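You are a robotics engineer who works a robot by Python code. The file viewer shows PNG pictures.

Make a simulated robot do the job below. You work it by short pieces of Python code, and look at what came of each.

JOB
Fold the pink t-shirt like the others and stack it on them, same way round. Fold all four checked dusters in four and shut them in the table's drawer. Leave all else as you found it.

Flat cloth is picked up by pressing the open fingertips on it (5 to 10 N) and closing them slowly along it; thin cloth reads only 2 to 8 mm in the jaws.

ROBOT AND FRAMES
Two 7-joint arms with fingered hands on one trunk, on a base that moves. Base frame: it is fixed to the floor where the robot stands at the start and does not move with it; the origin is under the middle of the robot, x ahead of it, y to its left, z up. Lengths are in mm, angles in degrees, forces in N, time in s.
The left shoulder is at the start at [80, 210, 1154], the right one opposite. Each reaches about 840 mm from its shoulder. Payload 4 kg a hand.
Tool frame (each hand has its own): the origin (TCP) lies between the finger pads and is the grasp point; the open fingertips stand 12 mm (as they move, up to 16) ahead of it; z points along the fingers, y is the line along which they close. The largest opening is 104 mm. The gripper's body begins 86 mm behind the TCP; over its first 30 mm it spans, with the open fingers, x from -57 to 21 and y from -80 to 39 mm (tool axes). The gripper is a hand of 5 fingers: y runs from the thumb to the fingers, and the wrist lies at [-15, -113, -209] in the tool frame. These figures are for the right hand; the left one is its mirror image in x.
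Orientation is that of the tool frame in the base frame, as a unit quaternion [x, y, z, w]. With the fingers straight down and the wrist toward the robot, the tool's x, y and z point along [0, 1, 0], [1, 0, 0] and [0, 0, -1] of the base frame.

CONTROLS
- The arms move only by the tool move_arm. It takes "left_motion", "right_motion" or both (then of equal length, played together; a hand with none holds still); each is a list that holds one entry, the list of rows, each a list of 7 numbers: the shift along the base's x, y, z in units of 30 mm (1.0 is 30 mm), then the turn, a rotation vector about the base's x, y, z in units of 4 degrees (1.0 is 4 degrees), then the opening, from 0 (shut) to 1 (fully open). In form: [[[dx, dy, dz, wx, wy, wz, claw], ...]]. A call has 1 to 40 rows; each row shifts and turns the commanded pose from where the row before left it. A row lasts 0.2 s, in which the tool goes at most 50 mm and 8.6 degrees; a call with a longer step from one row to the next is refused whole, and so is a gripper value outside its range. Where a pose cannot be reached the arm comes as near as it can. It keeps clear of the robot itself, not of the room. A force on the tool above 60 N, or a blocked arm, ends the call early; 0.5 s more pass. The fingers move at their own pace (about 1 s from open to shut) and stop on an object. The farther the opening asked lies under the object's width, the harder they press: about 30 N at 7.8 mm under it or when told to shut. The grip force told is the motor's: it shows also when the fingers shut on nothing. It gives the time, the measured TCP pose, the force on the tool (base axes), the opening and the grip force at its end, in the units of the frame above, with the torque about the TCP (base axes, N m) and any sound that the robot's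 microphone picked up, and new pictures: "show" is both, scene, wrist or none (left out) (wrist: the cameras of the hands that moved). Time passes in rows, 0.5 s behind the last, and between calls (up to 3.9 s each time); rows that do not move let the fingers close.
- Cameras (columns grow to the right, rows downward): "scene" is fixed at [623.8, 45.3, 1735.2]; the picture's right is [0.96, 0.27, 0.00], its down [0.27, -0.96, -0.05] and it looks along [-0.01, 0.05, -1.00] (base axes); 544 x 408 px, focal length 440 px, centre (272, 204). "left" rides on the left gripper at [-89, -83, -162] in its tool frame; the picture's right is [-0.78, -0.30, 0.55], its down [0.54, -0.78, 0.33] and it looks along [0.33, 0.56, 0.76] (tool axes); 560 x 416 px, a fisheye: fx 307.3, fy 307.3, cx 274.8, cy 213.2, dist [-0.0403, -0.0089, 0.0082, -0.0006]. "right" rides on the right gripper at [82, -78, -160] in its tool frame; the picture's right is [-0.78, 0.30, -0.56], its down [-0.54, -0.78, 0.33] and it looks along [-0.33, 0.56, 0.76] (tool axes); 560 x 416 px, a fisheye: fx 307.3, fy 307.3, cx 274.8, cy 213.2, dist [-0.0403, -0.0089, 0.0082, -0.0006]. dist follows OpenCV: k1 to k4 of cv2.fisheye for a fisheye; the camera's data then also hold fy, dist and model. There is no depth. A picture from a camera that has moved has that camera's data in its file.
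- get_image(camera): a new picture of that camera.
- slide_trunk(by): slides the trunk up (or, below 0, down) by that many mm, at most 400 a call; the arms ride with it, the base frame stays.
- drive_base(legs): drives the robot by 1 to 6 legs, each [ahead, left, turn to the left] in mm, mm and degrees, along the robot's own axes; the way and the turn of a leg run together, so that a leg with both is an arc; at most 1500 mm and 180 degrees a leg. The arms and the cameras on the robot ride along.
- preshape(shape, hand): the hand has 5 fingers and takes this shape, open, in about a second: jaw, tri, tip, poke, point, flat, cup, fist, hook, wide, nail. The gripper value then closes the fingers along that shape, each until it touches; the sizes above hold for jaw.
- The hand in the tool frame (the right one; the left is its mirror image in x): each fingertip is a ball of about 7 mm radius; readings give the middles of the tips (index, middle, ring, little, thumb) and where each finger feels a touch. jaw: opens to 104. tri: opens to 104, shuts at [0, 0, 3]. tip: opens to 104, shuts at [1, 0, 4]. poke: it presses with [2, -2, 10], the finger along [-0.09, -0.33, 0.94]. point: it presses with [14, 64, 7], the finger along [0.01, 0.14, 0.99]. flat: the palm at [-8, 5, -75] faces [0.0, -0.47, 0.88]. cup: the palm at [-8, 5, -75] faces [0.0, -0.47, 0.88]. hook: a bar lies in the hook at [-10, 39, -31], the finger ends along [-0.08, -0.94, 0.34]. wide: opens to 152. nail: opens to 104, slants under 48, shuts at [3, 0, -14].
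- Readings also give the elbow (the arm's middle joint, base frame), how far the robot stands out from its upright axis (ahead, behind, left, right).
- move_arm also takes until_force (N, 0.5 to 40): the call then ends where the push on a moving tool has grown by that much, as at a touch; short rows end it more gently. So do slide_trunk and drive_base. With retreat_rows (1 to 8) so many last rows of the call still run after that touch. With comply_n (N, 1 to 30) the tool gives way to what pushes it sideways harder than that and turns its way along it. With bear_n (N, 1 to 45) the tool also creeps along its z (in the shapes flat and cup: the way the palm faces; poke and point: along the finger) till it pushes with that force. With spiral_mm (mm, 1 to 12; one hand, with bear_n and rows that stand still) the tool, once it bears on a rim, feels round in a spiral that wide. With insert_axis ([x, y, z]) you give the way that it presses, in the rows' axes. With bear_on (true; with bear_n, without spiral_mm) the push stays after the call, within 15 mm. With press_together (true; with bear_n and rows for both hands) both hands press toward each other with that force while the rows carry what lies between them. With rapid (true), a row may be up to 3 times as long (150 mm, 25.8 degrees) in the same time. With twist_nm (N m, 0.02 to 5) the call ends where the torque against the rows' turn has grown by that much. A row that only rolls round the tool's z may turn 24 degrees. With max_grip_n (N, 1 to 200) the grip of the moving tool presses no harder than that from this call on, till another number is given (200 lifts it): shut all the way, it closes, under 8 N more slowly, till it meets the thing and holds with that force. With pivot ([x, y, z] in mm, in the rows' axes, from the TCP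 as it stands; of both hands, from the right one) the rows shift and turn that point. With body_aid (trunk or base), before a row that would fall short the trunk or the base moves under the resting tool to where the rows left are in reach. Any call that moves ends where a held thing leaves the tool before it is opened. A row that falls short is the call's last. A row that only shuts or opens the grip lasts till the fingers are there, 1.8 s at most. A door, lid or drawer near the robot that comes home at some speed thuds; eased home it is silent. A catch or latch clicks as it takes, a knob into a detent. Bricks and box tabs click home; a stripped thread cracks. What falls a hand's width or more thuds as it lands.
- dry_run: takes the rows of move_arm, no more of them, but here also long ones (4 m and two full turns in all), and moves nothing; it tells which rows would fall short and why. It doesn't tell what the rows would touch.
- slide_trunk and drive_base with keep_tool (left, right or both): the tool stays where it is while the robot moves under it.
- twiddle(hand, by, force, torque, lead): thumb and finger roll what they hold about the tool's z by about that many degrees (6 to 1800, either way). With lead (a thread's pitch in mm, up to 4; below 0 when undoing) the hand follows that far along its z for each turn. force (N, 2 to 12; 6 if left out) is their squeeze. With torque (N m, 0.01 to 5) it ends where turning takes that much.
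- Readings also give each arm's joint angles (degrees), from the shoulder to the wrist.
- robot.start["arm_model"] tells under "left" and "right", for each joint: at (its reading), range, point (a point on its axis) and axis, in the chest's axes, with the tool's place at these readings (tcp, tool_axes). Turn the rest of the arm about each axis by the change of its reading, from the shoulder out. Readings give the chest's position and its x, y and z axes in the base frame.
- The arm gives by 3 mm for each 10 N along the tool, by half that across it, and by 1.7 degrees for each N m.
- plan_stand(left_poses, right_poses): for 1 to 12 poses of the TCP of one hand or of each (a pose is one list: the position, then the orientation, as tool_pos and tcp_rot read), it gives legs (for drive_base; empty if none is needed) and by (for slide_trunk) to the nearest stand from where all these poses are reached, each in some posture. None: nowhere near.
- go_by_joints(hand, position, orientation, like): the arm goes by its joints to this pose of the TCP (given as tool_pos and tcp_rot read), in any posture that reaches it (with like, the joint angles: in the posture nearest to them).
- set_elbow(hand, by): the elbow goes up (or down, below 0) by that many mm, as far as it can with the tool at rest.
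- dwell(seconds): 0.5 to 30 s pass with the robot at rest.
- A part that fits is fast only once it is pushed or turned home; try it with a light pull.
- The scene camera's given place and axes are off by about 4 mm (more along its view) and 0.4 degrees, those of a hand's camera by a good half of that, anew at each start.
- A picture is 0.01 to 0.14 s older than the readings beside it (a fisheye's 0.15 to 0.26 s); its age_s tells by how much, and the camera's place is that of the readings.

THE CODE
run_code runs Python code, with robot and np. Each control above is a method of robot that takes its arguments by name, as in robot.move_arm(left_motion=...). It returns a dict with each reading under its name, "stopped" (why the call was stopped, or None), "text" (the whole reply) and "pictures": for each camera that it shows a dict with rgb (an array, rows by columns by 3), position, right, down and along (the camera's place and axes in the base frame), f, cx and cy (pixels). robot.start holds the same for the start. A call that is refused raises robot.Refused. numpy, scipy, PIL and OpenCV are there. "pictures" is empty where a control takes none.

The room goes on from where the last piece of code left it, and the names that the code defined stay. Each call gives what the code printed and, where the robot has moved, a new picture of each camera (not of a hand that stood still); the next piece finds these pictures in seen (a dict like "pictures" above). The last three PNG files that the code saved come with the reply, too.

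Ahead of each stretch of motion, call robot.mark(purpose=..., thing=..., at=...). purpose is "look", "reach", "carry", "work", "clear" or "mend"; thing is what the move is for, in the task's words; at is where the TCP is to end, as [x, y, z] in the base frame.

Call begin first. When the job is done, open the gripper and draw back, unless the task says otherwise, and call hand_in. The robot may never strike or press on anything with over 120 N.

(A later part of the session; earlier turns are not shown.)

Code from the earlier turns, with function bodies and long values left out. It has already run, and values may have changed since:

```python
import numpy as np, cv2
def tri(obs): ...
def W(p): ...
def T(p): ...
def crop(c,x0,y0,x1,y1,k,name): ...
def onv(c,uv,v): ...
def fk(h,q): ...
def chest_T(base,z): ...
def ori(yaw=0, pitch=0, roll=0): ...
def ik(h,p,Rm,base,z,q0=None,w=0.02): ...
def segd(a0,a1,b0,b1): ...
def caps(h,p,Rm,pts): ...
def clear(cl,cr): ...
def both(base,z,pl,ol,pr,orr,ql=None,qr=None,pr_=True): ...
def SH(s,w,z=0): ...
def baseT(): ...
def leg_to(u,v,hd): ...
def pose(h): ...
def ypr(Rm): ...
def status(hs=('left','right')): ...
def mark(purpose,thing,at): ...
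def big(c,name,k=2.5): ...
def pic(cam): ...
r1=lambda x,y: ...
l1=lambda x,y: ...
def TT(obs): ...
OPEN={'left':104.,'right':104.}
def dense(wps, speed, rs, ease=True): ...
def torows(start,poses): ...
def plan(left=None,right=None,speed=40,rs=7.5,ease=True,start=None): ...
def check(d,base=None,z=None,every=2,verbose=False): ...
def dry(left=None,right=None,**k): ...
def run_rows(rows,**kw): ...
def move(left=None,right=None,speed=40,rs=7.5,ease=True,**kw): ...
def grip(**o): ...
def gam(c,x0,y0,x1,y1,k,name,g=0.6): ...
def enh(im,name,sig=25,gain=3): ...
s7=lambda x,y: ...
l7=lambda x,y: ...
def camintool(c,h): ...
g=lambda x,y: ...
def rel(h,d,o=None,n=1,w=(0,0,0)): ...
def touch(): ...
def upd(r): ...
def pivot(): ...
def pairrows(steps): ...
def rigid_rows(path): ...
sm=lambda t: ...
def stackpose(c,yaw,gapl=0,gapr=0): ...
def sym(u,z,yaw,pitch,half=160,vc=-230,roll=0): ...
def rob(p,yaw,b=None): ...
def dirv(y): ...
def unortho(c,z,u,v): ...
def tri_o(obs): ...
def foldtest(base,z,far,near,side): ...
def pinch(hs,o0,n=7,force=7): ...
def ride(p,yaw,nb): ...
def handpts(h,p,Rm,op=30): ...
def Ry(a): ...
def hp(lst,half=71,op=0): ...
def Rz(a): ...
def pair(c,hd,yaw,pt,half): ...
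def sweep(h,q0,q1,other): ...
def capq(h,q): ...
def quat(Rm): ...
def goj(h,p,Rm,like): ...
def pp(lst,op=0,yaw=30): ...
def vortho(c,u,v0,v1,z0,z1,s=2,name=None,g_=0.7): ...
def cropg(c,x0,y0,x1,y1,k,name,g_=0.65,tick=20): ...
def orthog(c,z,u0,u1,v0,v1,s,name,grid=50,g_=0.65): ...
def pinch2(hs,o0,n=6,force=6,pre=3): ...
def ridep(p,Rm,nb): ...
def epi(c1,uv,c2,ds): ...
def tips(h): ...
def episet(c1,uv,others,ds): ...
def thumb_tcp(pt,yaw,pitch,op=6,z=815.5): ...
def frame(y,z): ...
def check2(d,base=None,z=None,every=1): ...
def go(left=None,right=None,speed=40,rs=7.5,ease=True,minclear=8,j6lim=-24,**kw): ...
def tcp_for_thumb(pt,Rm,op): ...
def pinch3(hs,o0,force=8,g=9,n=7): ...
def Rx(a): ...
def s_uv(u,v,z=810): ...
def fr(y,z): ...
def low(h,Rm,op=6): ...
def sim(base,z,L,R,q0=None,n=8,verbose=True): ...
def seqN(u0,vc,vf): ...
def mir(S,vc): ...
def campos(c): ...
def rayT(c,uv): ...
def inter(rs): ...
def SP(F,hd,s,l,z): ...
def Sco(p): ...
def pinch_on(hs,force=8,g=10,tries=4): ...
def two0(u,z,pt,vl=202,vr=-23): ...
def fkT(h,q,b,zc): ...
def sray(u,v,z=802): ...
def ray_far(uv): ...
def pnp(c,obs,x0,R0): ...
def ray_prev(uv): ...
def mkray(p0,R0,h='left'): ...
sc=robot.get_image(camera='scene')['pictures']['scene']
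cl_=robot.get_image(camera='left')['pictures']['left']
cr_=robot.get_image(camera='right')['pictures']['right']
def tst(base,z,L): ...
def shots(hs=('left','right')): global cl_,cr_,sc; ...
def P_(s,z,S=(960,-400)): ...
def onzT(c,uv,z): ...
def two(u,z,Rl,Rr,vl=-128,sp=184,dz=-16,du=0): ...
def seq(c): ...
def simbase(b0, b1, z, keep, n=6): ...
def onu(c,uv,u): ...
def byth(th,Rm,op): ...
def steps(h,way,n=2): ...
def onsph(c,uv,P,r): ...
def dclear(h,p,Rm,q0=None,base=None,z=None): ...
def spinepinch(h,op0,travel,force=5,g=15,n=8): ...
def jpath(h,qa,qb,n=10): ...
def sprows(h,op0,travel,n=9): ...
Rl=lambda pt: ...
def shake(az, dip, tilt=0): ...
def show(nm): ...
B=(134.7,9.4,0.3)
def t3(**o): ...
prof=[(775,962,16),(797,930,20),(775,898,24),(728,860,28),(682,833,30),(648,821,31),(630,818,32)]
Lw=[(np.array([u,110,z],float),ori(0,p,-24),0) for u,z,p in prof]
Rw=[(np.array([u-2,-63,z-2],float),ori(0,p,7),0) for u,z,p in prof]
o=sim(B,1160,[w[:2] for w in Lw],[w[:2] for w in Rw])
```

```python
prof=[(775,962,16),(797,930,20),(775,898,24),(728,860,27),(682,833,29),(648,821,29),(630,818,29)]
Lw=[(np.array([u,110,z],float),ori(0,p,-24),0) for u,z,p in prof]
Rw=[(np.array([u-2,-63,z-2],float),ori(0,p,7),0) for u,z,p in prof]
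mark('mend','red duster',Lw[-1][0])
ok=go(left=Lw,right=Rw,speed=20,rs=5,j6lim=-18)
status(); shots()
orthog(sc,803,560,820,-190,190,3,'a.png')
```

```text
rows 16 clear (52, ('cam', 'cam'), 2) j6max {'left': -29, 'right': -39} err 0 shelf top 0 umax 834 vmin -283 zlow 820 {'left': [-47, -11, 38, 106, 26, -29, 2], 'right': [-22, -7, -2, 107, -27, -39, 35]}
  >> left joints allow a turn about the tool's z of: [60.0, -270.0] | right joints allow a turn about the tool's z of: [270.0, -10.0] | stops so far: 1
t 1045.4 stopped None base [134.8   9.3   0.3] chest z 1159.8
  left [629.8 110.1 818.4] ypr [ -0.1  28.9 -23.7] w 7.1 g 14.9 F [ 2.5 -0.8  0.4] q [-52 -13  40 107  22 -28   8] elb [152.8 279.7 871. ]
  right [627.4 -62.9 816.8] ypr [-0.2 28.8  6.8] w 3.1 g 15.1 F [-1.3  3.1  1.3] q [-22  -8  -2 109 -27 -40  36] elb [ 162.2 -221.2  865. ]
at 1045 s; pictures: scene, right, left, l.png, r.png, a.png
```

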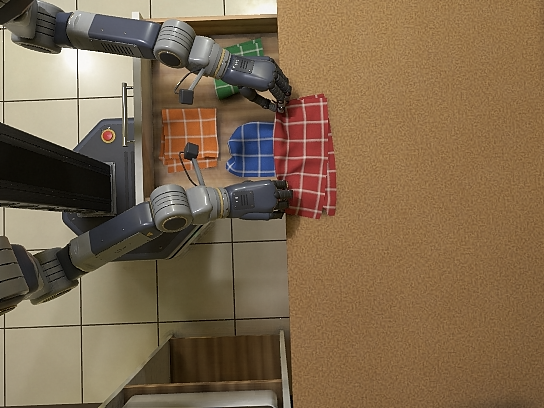

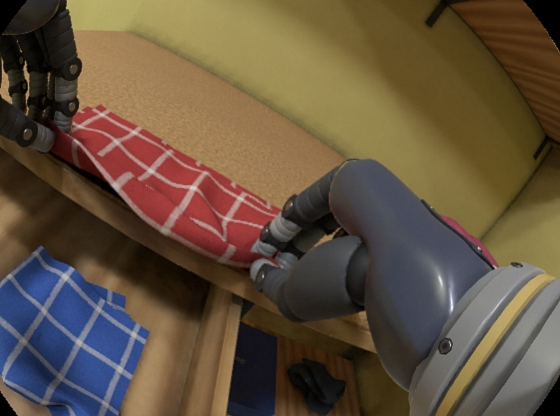

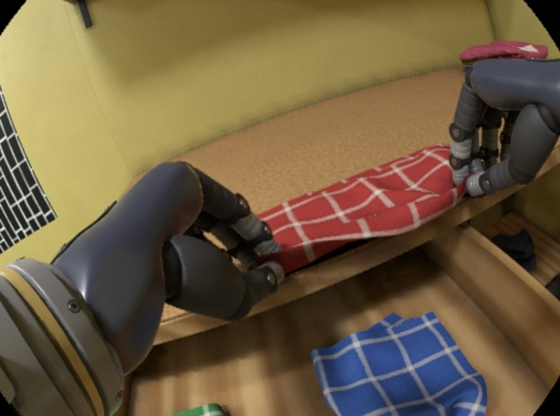

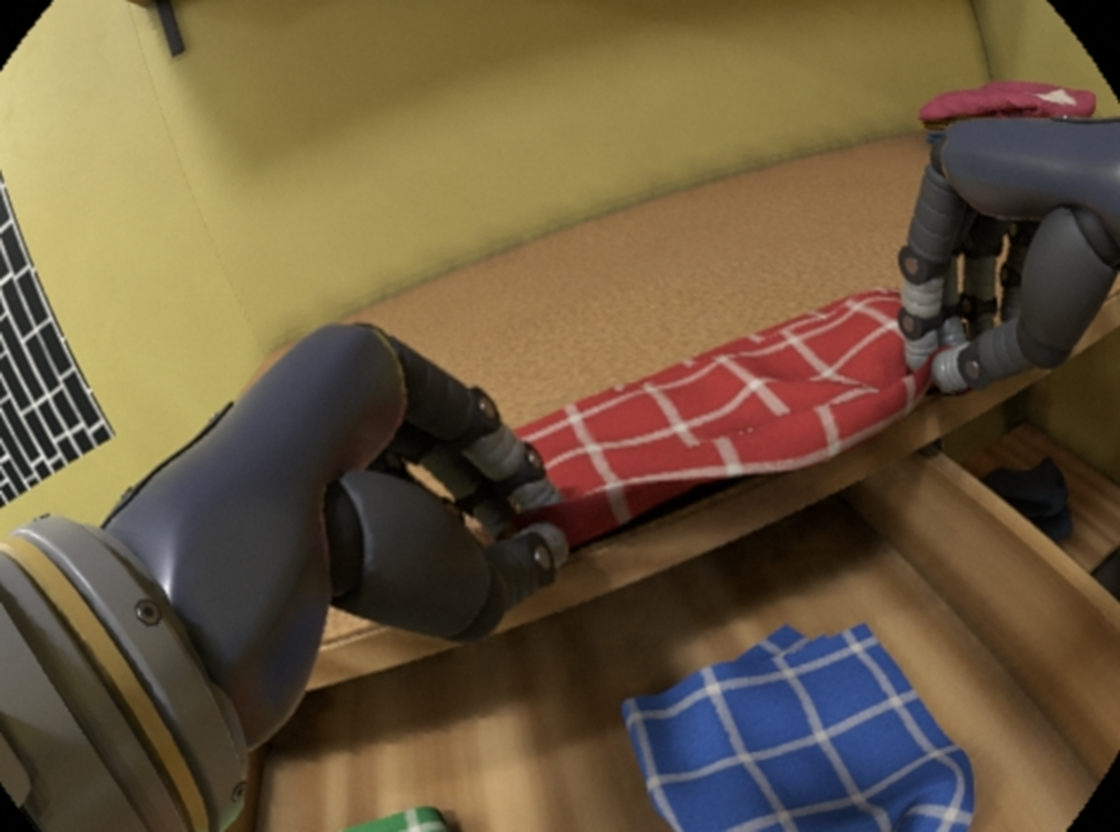

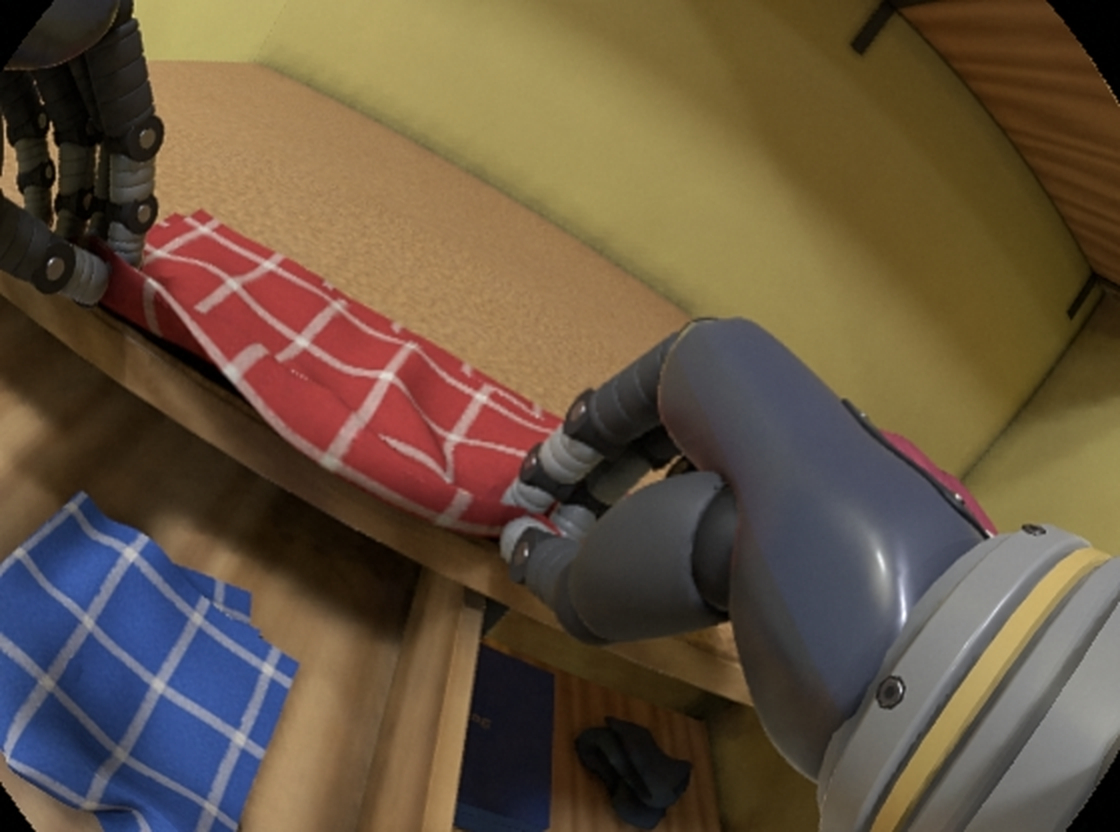

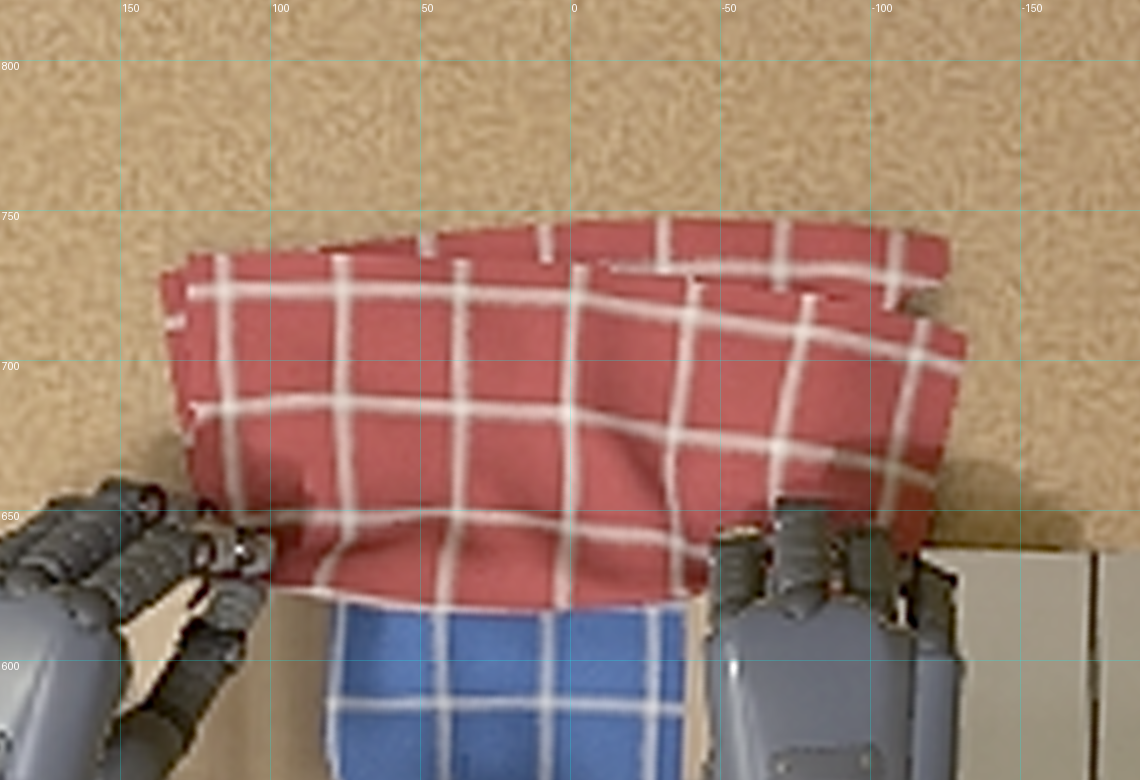

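```python
RL_=ori(0,29,-24); RR_=ori(0,29,7)
mark('clear','red duster',(585,-70,870))
rl=steps('left',[((628,110,815),RL_,0),((628,110,815),RL_,24)],2)
rr=steps('right',[((613,-64,810),RR_,0),((613,-64,810),RR_,26)],2)
rl+= [[0,0,0,0,0,0,rl[-1][6]]]; rr+=[[0,0,0,0,0,0,rr[-1][6]]]
upd(robot.move_arm(left_motion=[rl],right_motion=[rr],show='none')); OPEN['left']=24; OPEN['right']=26
status()
ok=go(left=[((604,113,822),ori(0,27,-24),28),((575,110,870),ori(5,20,-24),30)],right=[((590,-65,820),ori(0,27,7),28),((575,-85,875),ori(0,15,7),24)],speed=25,j6lim=-18)
status(); shots()
orthog(sc,803,560,820,-190,190,3,'a.png')
```

```text
t 1047.3 stopped None base [134.7   9.4   0.3] chest z 1159.8
  left [628.2 110.6 814.1] ypr [ -0.1  28.9 -23.7] w 23.0 g 0.1 F [ 1.9 -1.2  0.4] q [-52 -14  40 107  22 -27   8] elb [151.5 282.2 872. ]
  right [612.5 -64.  809.8] ypr [-0.2 28.8  6.8] w 25.3 g 0.1 F [-2.2  3.2  0.2] q [-22 -11  -3 110 -30 -38  39] elb [ 147.4 -228.   869. ]
rows 5 clear (55, ('cam', 'cam'), 0) j6max {'left': -28, 'right': -40} err 0 shelf top 0 umax 647 vmin -295 zlow 820 {'left': [-45, -14, 32, 124, 8, -51, 26], 'right': [-20, -1, 0, 125, -11, -73, 20]}
  >> left joints allow a turn about the tool's z of: [330.0, -260.0] | right joints allow a turn about the tool's z of: [220.0, -260.0] | stops so far: 1
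t 1049.5 stopped None base [134.7   9.4   0.3] chest z 1159.8
  left [575.  109.4 870.3] ypr [  4.9  19.8 -24.1] w 28.7 g 0.0 F [ 2.9 -1.4  0.9] q [-43 -15  28 126   7 -51  27] elb [139.9 278.6 874. ]
  right [576.  -85.2 874.4] ypr [-0.2 14.9  7.1] w 24.1 g 0.1 F [-2.3  3.9 -0.6] q [-20  -2   0 126 -11 -72  20] elb [ 188.  -209.5  861. ]
at 1050 s; pictures: scene, right, left, l.png, r.png, a.png
```

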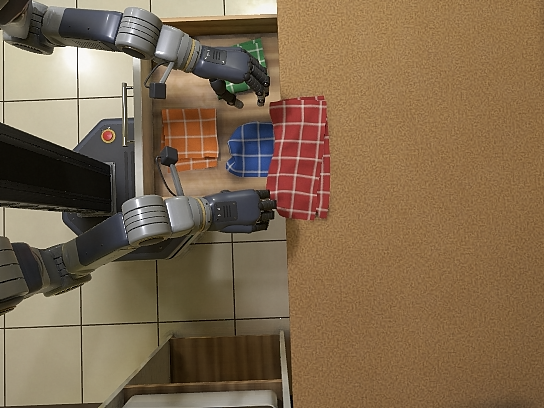

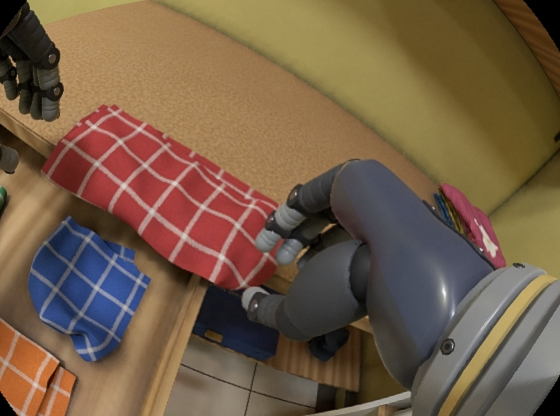

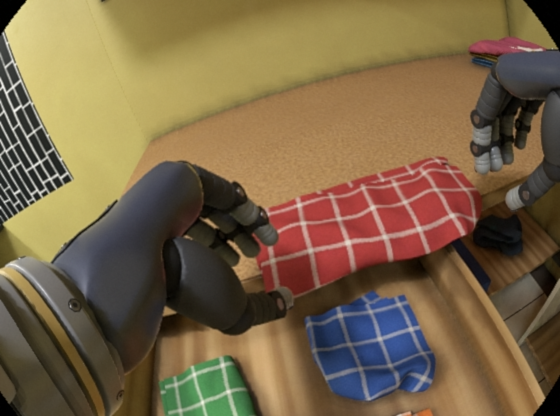

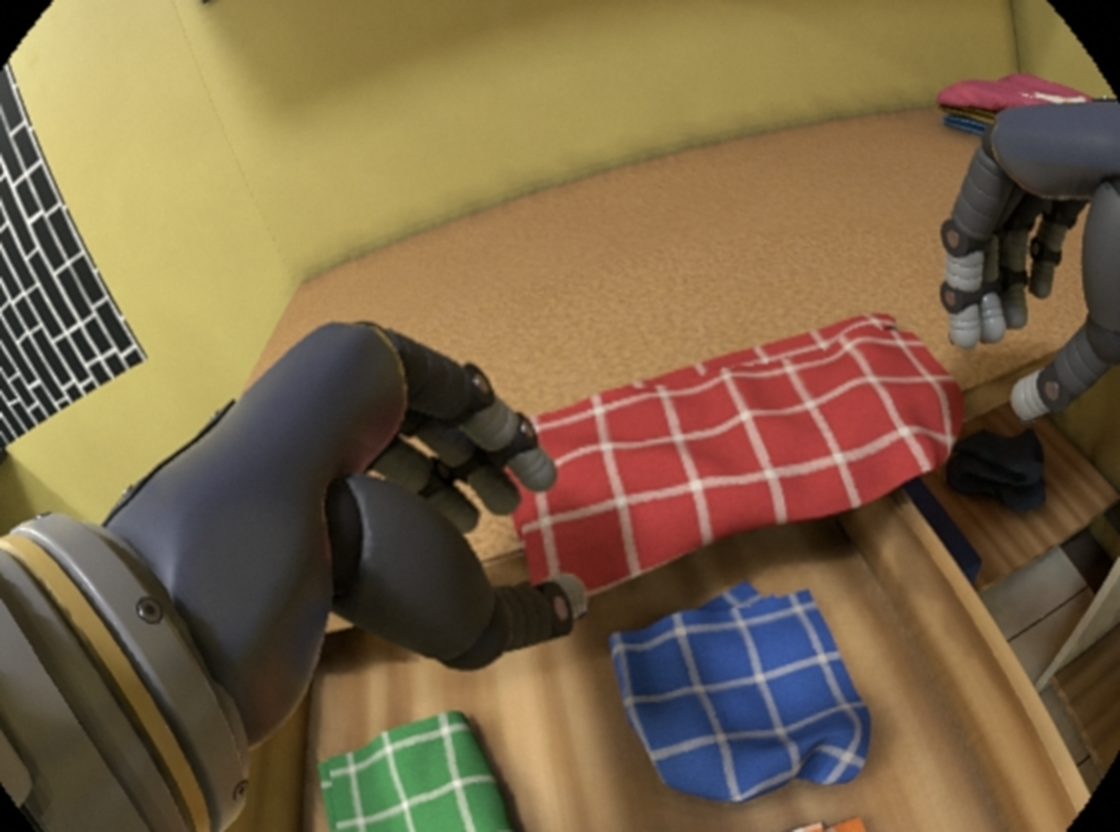

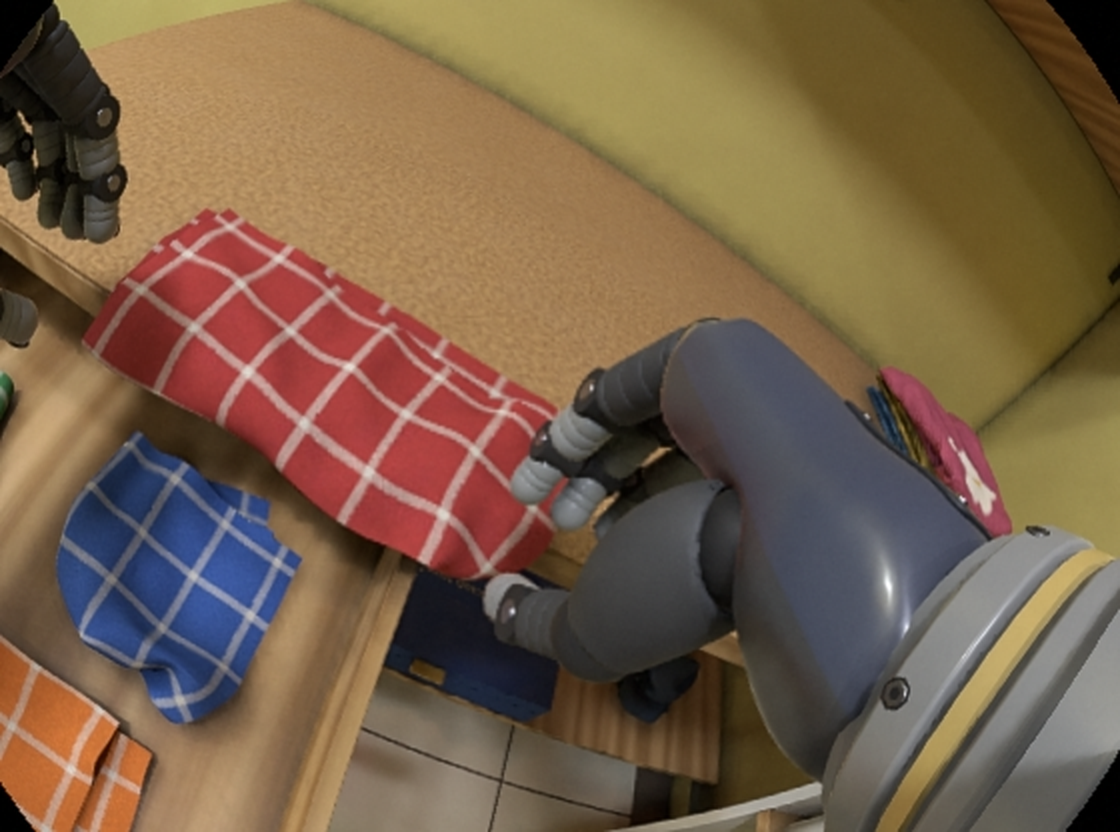

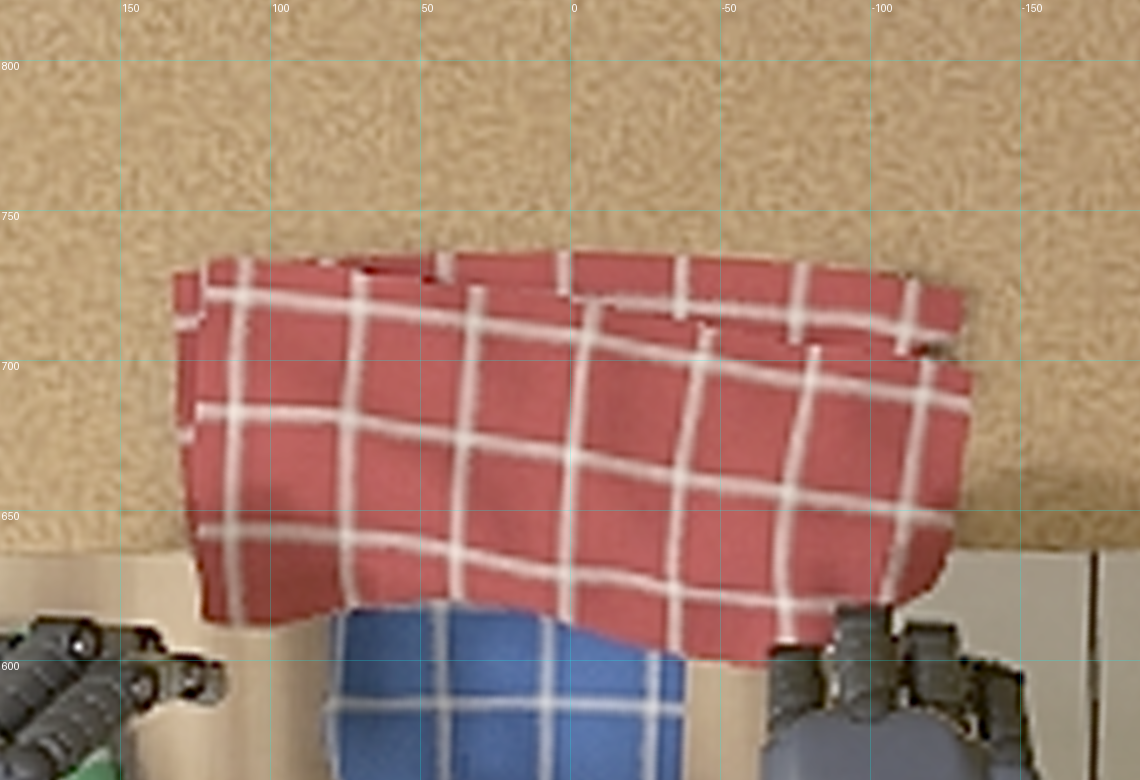

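```python
Rv=ori(0,3,0)
mark('mend','red duster',(700,-84,814))
ok=go(right=[((630,-90,868),ori(0,8,3),8),((668,-90,845),Rv,3),((672,-90,822),Rv,3)],speed=25)
if ok:
    z_=[[0,0,0,0,0,0,3/104]]
    upd(robot.move_arm(right_motion=[z_*3],bear_n=4.5,bear_on=True,show='none')); status(['right'])
    rows=rel('right',(26,5,0),3,5)
    print(np.round(rows,2))
    upd(robot.move_arm(right_motion=[rows],bear_n=4.5,bear_on=True,show='none')); status(['right'])
shots()
orthog(sc,803,560,820,-190,190,3,'a.png')
```

```text
rows 6 clear (66, ('cam', 'cam'), 0) j6max {'right': -76} err 0 shelf top 0 umax 724 vmin -263 zlow 837 {'right': [-17, 21, 2, 96, -11, -78, 14]}
  >> right joints allow a turn about the tool's z of: [170.0, -200.0] | stops so far: 1
t 1052.1 stopped None base [134.7   9.4   0.3] chest z 1159.8
  right [672.2 -89.6 814.7] ypr [ 0.2  3.3 -0. ] w 3.2 g 0.1 F [-1.4  5.5 -1. ] q [-17  19   2  97 -11 -76  14] elb [ 292.9 -173.9  870. ]
[[0.1 0.1 0.  0.  0.  0.  0. ]
 [0.1 0.1 0.  0.  0.  0.  0. ]
 [0.1 0.1 0.  0.  0.  0.  0. ]
 [0.1 0.1 0.  0.  0.  0.  0. ]
 [0.1 0.1 0.  0.  0.  0.  0. ]]
t 1053.6 stopped None base [134.8   9.3   0.3] chest z 1159.8
  right [697.6 -84.8 813.9] ypr [ 0.1  3.3 -0. ] w 2.7 g 0.1 F [-3.9  3.6  2.4] q [-16  23   2  91 -11 -75  14] elb [ 313.7 -167.9  876. ]
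at 1054 s; pictures: scene, right, l.png, r.png, a.png
```

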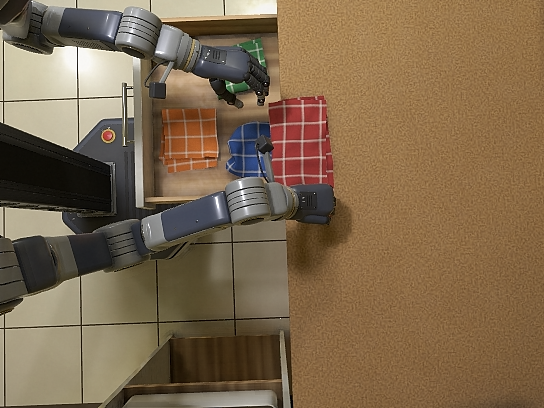

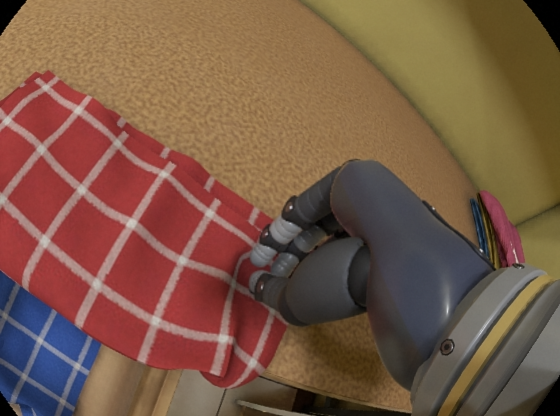

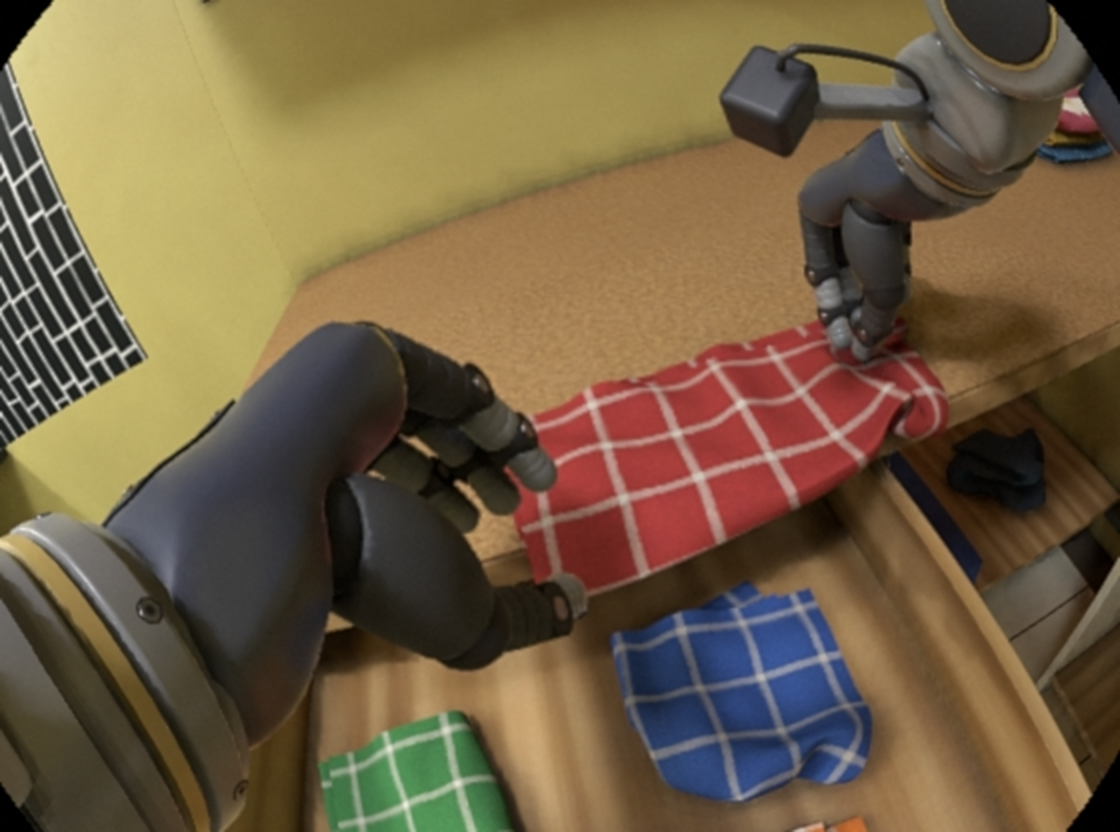

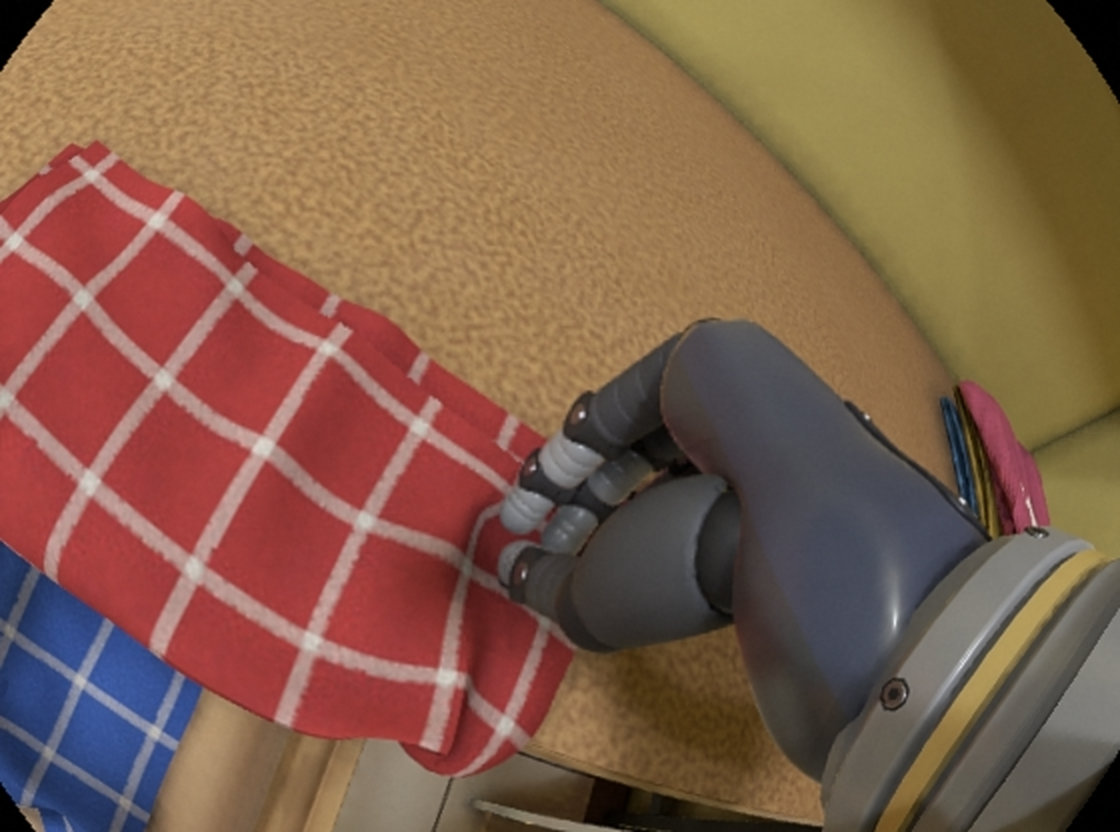

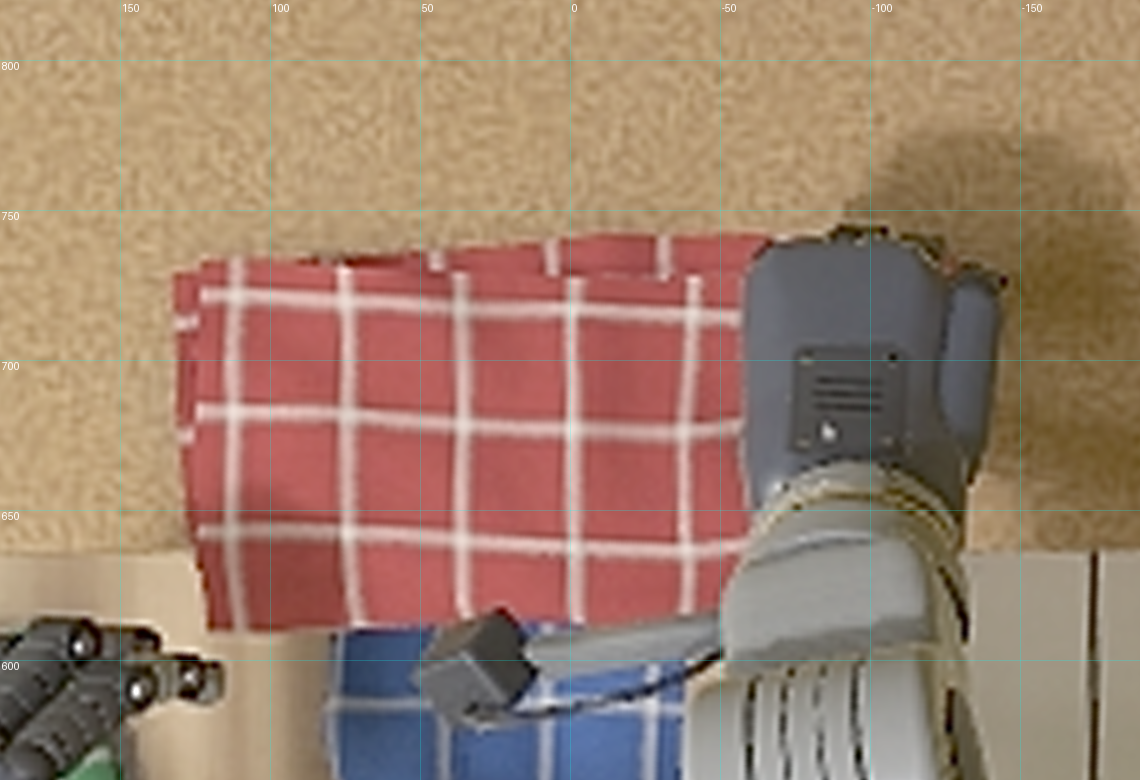

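```python
mark('clear','red duster',(670,-170,900))
ok=go(right=[((697,-86,845),Rv,3),((670,-170,900),ori(12,15,10),26)],speed=30)
status(['right']); shots()
orthog(sc,803,560,820,-190,190,3,'a.png')
cropg(cl_,380,130,520,270,7,'b.png')
cropg(cr_,90,190,290,370,5,'c.png')
```

```text
rows 6 clear (101, ('hand', 'cam'), 0) j6max {'right': -77} err 0 shelf top 0 umax 749 vmin -306 zlow 846 {'right': [0, 21, 13, 106, 23, -81, -17]}
  >> right joints allow a turn about the tool's z of: [220.0, -190.0] | stops so far: 1
t 1055.4 stopped None base [134.7   9.4   0.3] chest z 1159.8
  right [ 670.  -170.1  898.1] ypr [12.2 15.  10.2] w 24.4 g 0.0 F [-2.7  3.7 -1.8] q [  0  19  13 108  24 -81 -17] elb [ 300.4 -193.1  870. ]
at 1055 s; pictures: scene, right, a.png, b.png, c.png
```

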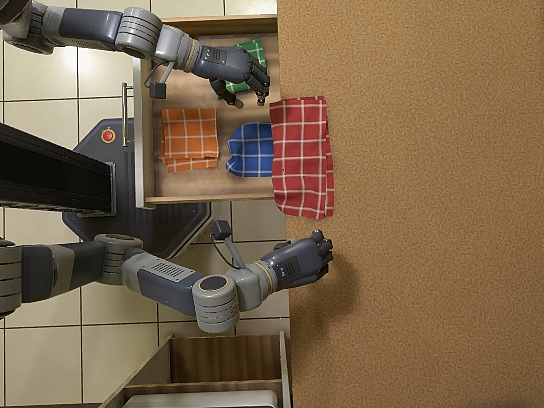

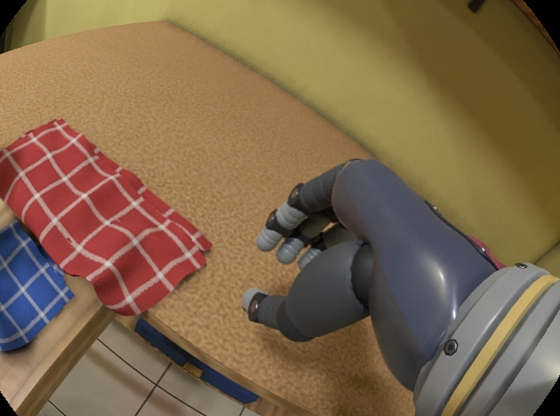

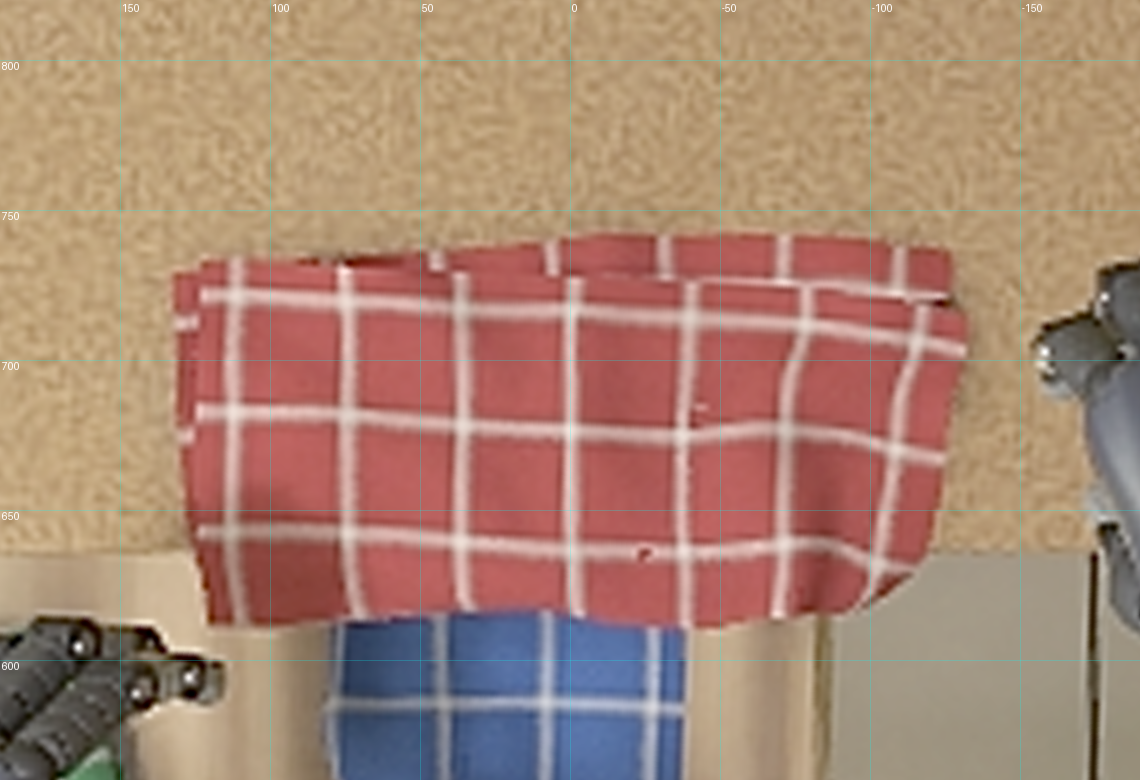

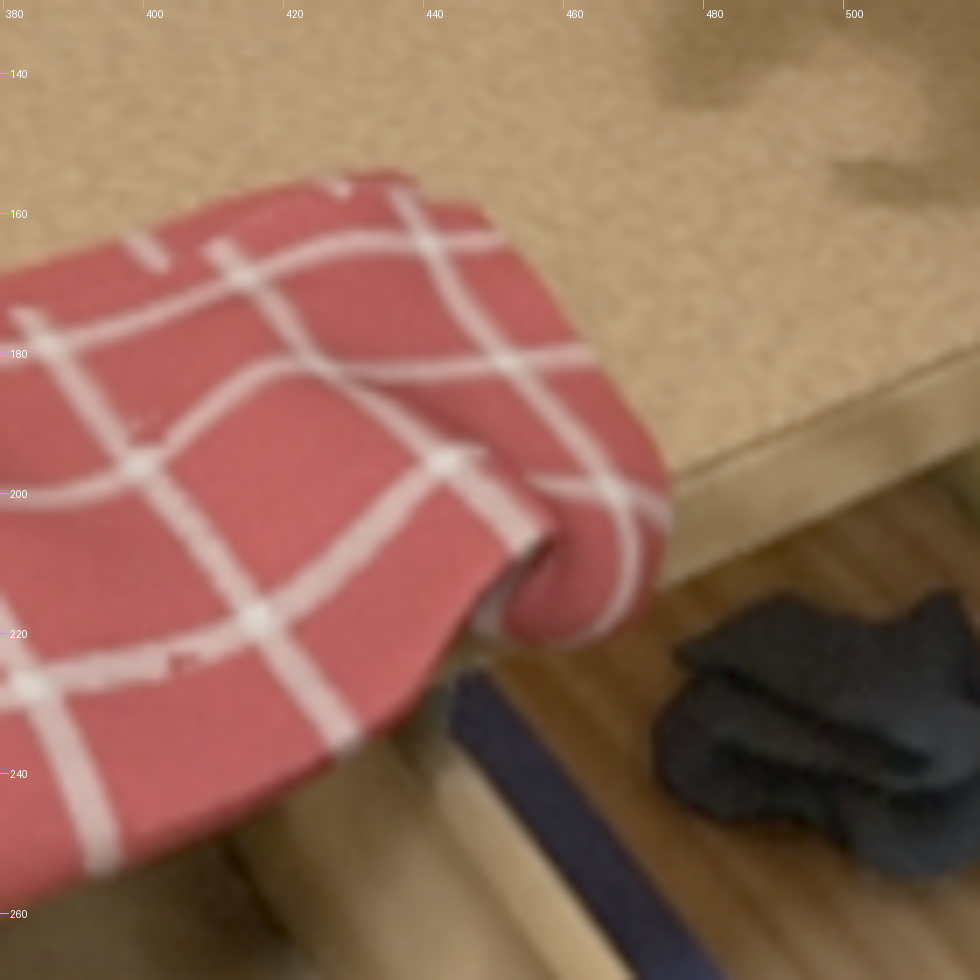

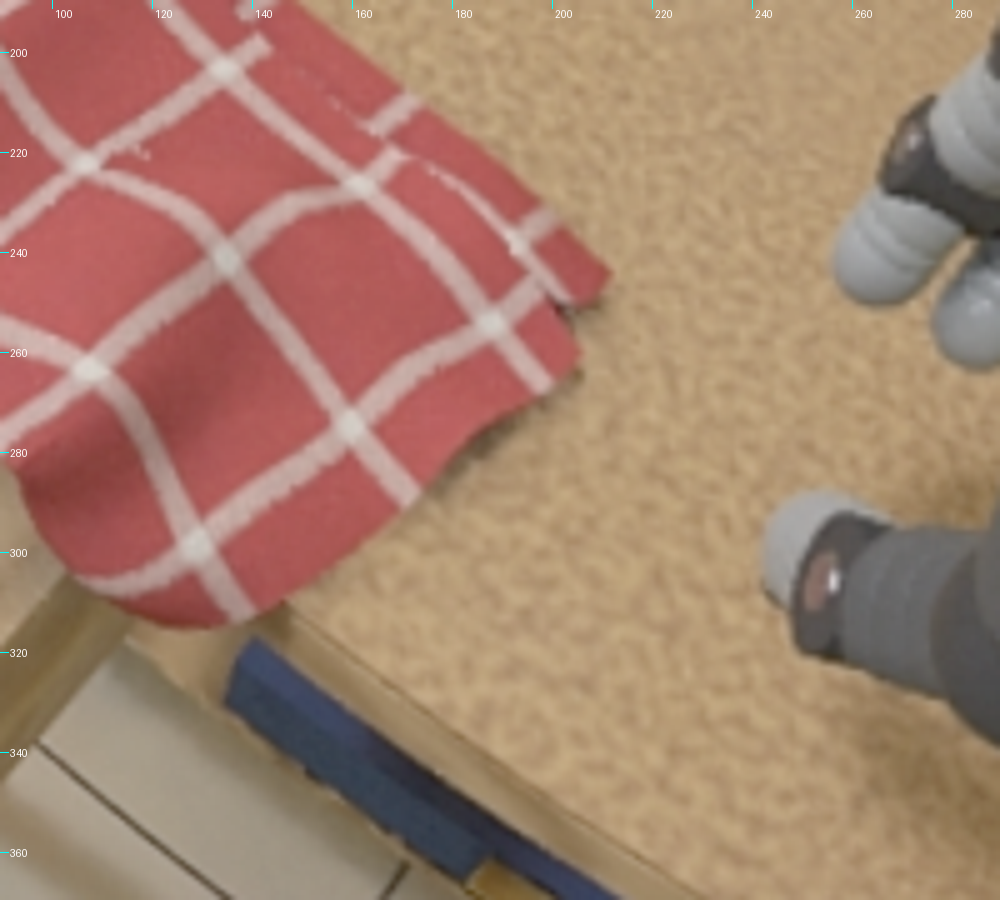

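```python
print('Lcorner',t3(l=(268,296),s=(271,102)) if False else '')
cropg(cl_,230,190,350,320,8,'a.png',tick=10)
Rp0=ori(-38,42,0)
for Bx in ((134.7,9.4,0.3),(134.7,70,0)):
  for park in ((np.array([700,260,960.]),ori(-55,15,0)),(np.array([760,240,930.]),ori(-60,15,0))):
    print(Bx,park[0])
    Rr=[(np.array([580,20,880.]),ori(-15,30,0)),(np.array([600,135,815.]),Rp0),(np.array([637,104,818.]),Rp0),(np.array([630,70,885.]),ori(-62,18,35)),(np.array([626,25,905.]),ori(-76,0,55)),(np.array([626,25,905.]),ori(-76,0,55)),(np.array([624,-35,875.]),ori(-76,-14,58)),(np.array([622,-100,840.]),ori(-83,-32,57))]
    L=[park,park,park,park,park,(np.array([705,45,885.]),ori(-74,0,0)),(np.array([703,-30,865.]),ori(-76,-12,2)),(np.array([700,-103,829.]),ori(-87,-26,16))]
    o=sim(Bx,1160,L,Rr)
```

```text
Lcorner 
(134.7, 9.4, 0.3) [700. 260. 960.]
0 clr 167 ('up', 'fore') err [64, 0] top 0 um 754 [[-107, -66, 104, 90, 103, -59, -49], [-37, 13, -23, 102, -58, -88, 63]]
1 clr 136 ('fing', 'hand') err [64, 0] top 0 um 754 [[-107, -66, 104, 90, 103, -59, -49], [-60, 48, -20, 30, -59, -105, 107]]
2 clr 114 ('fing', 'cam') err [64, 0] top 0 um 754 [[-107, -66, 104, 90, 103, -59, -49], [-54, 45, -21, 36, -61, -102, 104]]
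3 clr 95 ('cam', 'cam') err [64, 0] top 0 um 754 [[-107, -66, 104, 90, 103, -59, -49], [-46, 31, -16, 77, -58, -101, 113]]
4 clr 110 ('cam', 'cam') err [64, 0] top 0 um 754 [[-107, -66, 104, 90, 103, -59, -49], [-44, 22, -12, 92, -58, -98, 135]]
5 clr 33 ('cam', 'cam') err [211, 0] top 0 um 767 [[-107, -40, 90, 107, 70, -56, -48], [-44, 22, -12, 92, -58, -98, 135]]
6 clr -83 ('up', 'fore') err [241, 0] top 0 um 767 [[-39, 63, 44, 52, -16, -93, -69], [-38, 9, -7, 105, -49, -85, 140]]
7 clr -58 ('up', 'fore') err [0, 0] top 0 um 763 [[-46, 63, 33, 39, -25, -80, -70], [-30, 0, 1, 111, -31, -76, 144]]
(134.7, 9.4, 0.3) [760. 240. 930.]
0 clr 36 ('up', 'cam') err [0, 0] top 0 um 815 [[11, 57, 18, 55, 37, -100, -72], [-37, 13, -23, 102, -58, -88, 63]]
1 clr -27 ('up', 'fore') err [0, 0] top 0 um 815 [[11, 57, 18, 55, 37, -100, -72], [-60, 48, -20, 30, -59, -105, 107]]
2 clr -27 ('up', 'fore') err [0, 0] top 0 um 815 [[11, 57, 18, 55, 37, -100, -72], [-54, 45, -21, 36, -61, -102, 104]]
3 clr -44 ('up', 'fore') err [0, 0] top 0 um 815 [[11, 57, 18, 55, 37, -100, -72], [-46, 31, -16, 77, -58, -101, 113]]
4 clr 3 ('up', 'fore') err [0, 0] top 0 um 815 [[11, 57, 18, 55, 37, -100, -72], [-44, 22, -12, 92, -58, -98, 135]]
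5 clr -14 ('up', 'fore') err [0, 0] top 0 um 809 [[-11, 50, 6, 65, 29, -98, -60], [-44, 22, -12, 92, -58, -98, 135]]
6 clr -9 ('up', 'fore') err [0, 0] top 0 um 767 [[-20, 56, -1, 52, 20, -92, -52], [-38, 9, -7, 105, -49, -85, 140]]
7 clr 11 ('cam', 'cam') err [0, 0] top 0 um 763 [[-31, 61, -13, 39, 12, -81, -57], [-30, 0, 1, 111, -31, -76, 144]]
(134.7, 70, 0) [700. 260. 960.]
0 clr 75 ('up', 'cam') err [0, 0] top 0 um 754 [[4, 47, 19, 82, 38, -107, -57], [-32, 3, -19, 112, -57, -80, 57]]
1 clr -60 ('up', 'fore') err [0, 0] top 0 um 754 [[4, 47, 19, 82, 38, -107, -57], [-53, 35, -21, 52, -65, -106, 99]]
2 clr -58 ('up', 'fore') err [0, 0] top 0 um 754 [[4, 47, 19, 82, 38, -107, -57], [-46, 33, -21, 55, -67, -100, 96]]
3 clr -34 ('up', 'fore') err [0, 0] top 0 um 754 [[4, 47, 19, 82, 38, -107, -57], [-41, 23, -15, 89, -59, -97, 107]]
4 clr 45 ('up', 'fore') err [0, 0] top 0 um 754 [[4, 47, 19, 82, 38, -107, -57], [-38, 14, -11, 102, -58, -92, 129]]
5 clr 20 ('up', 'fore') err [0, 0] top 0 um 767 [[-17, 52, 5, 61, 28, -93, -54], [-38, 14, -11, 102, -58, -92, 129]]
6 clr 24 ('up', 'fore') err [0, 0] top 0 um 767 [[-26, 61, -3, 43, 20, -86, -48], [-30, 2, -4, 112, -44, -78, 133]]
7 clr 11 ('cam', 'cam') err [0, 0] top 0 um 763 [[-38, 72, -13, 16, 12, -71, -54], [-21, -5, 5, 115, -23, -70, 133]]
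(134.7, 70, 0) [760. 240. 930.]
0 clr 63 ('up', 'cam') err [0, 0] top 0 um 815 [[3, 54, 19, 61, 35, -98, -67], [-32, 3, -19, 112, -57, -80, 57]]
1 clr -31 ('up', 'fore') err [0, 0] top 0 um 815 [[3, 54, 19, 61, 35, -98, -67], [-53, 35, -21, 52, -65, -106, 99]]
2 clr -32 ('up', 'fore') err [0, 0] top 0 um 815 [[3, 54, 19, 61, 35, -98, -67], [-46, 33, -21, 55, -67, -100, 96]]
3 clr -30 ('up', 'fore') err [0, 0] top 0 um 815 [[3, 54, 19, 61, 35, -98, -67], [-41, 23, -15, 89, -59, -97, 107]]
4 clr 33 ('up', 'fore') err [0, 0] top 0 um 815 [[3, 54, 19, 61, 35, -98, -67], [-38, 14, -11, 102, -58, -92, 129]]
5 clr 14 ('up', 'fore') err [0, 0] top 0 um 809 [[-18, 52, 7, 61, 26, -93, -55], [-38, 14, -11, 102, -58, -92, 129]]
6 clr 18 ('up', 'fore') err [0, 0] top 0 um 767 [[-27, 61, 0, 43, 18, -86, -48], [-30, 2, -4, 112, -44, -78, 133]]
7 clr 11 ('cam', 'cam') err [0, 0] top 0 um 763 [[-39, 72, -10, 16, 9, -71, -54], [-21, -5, 5, 115, -23, -70, 133]]
at 1055 s; pictures: a.png
```

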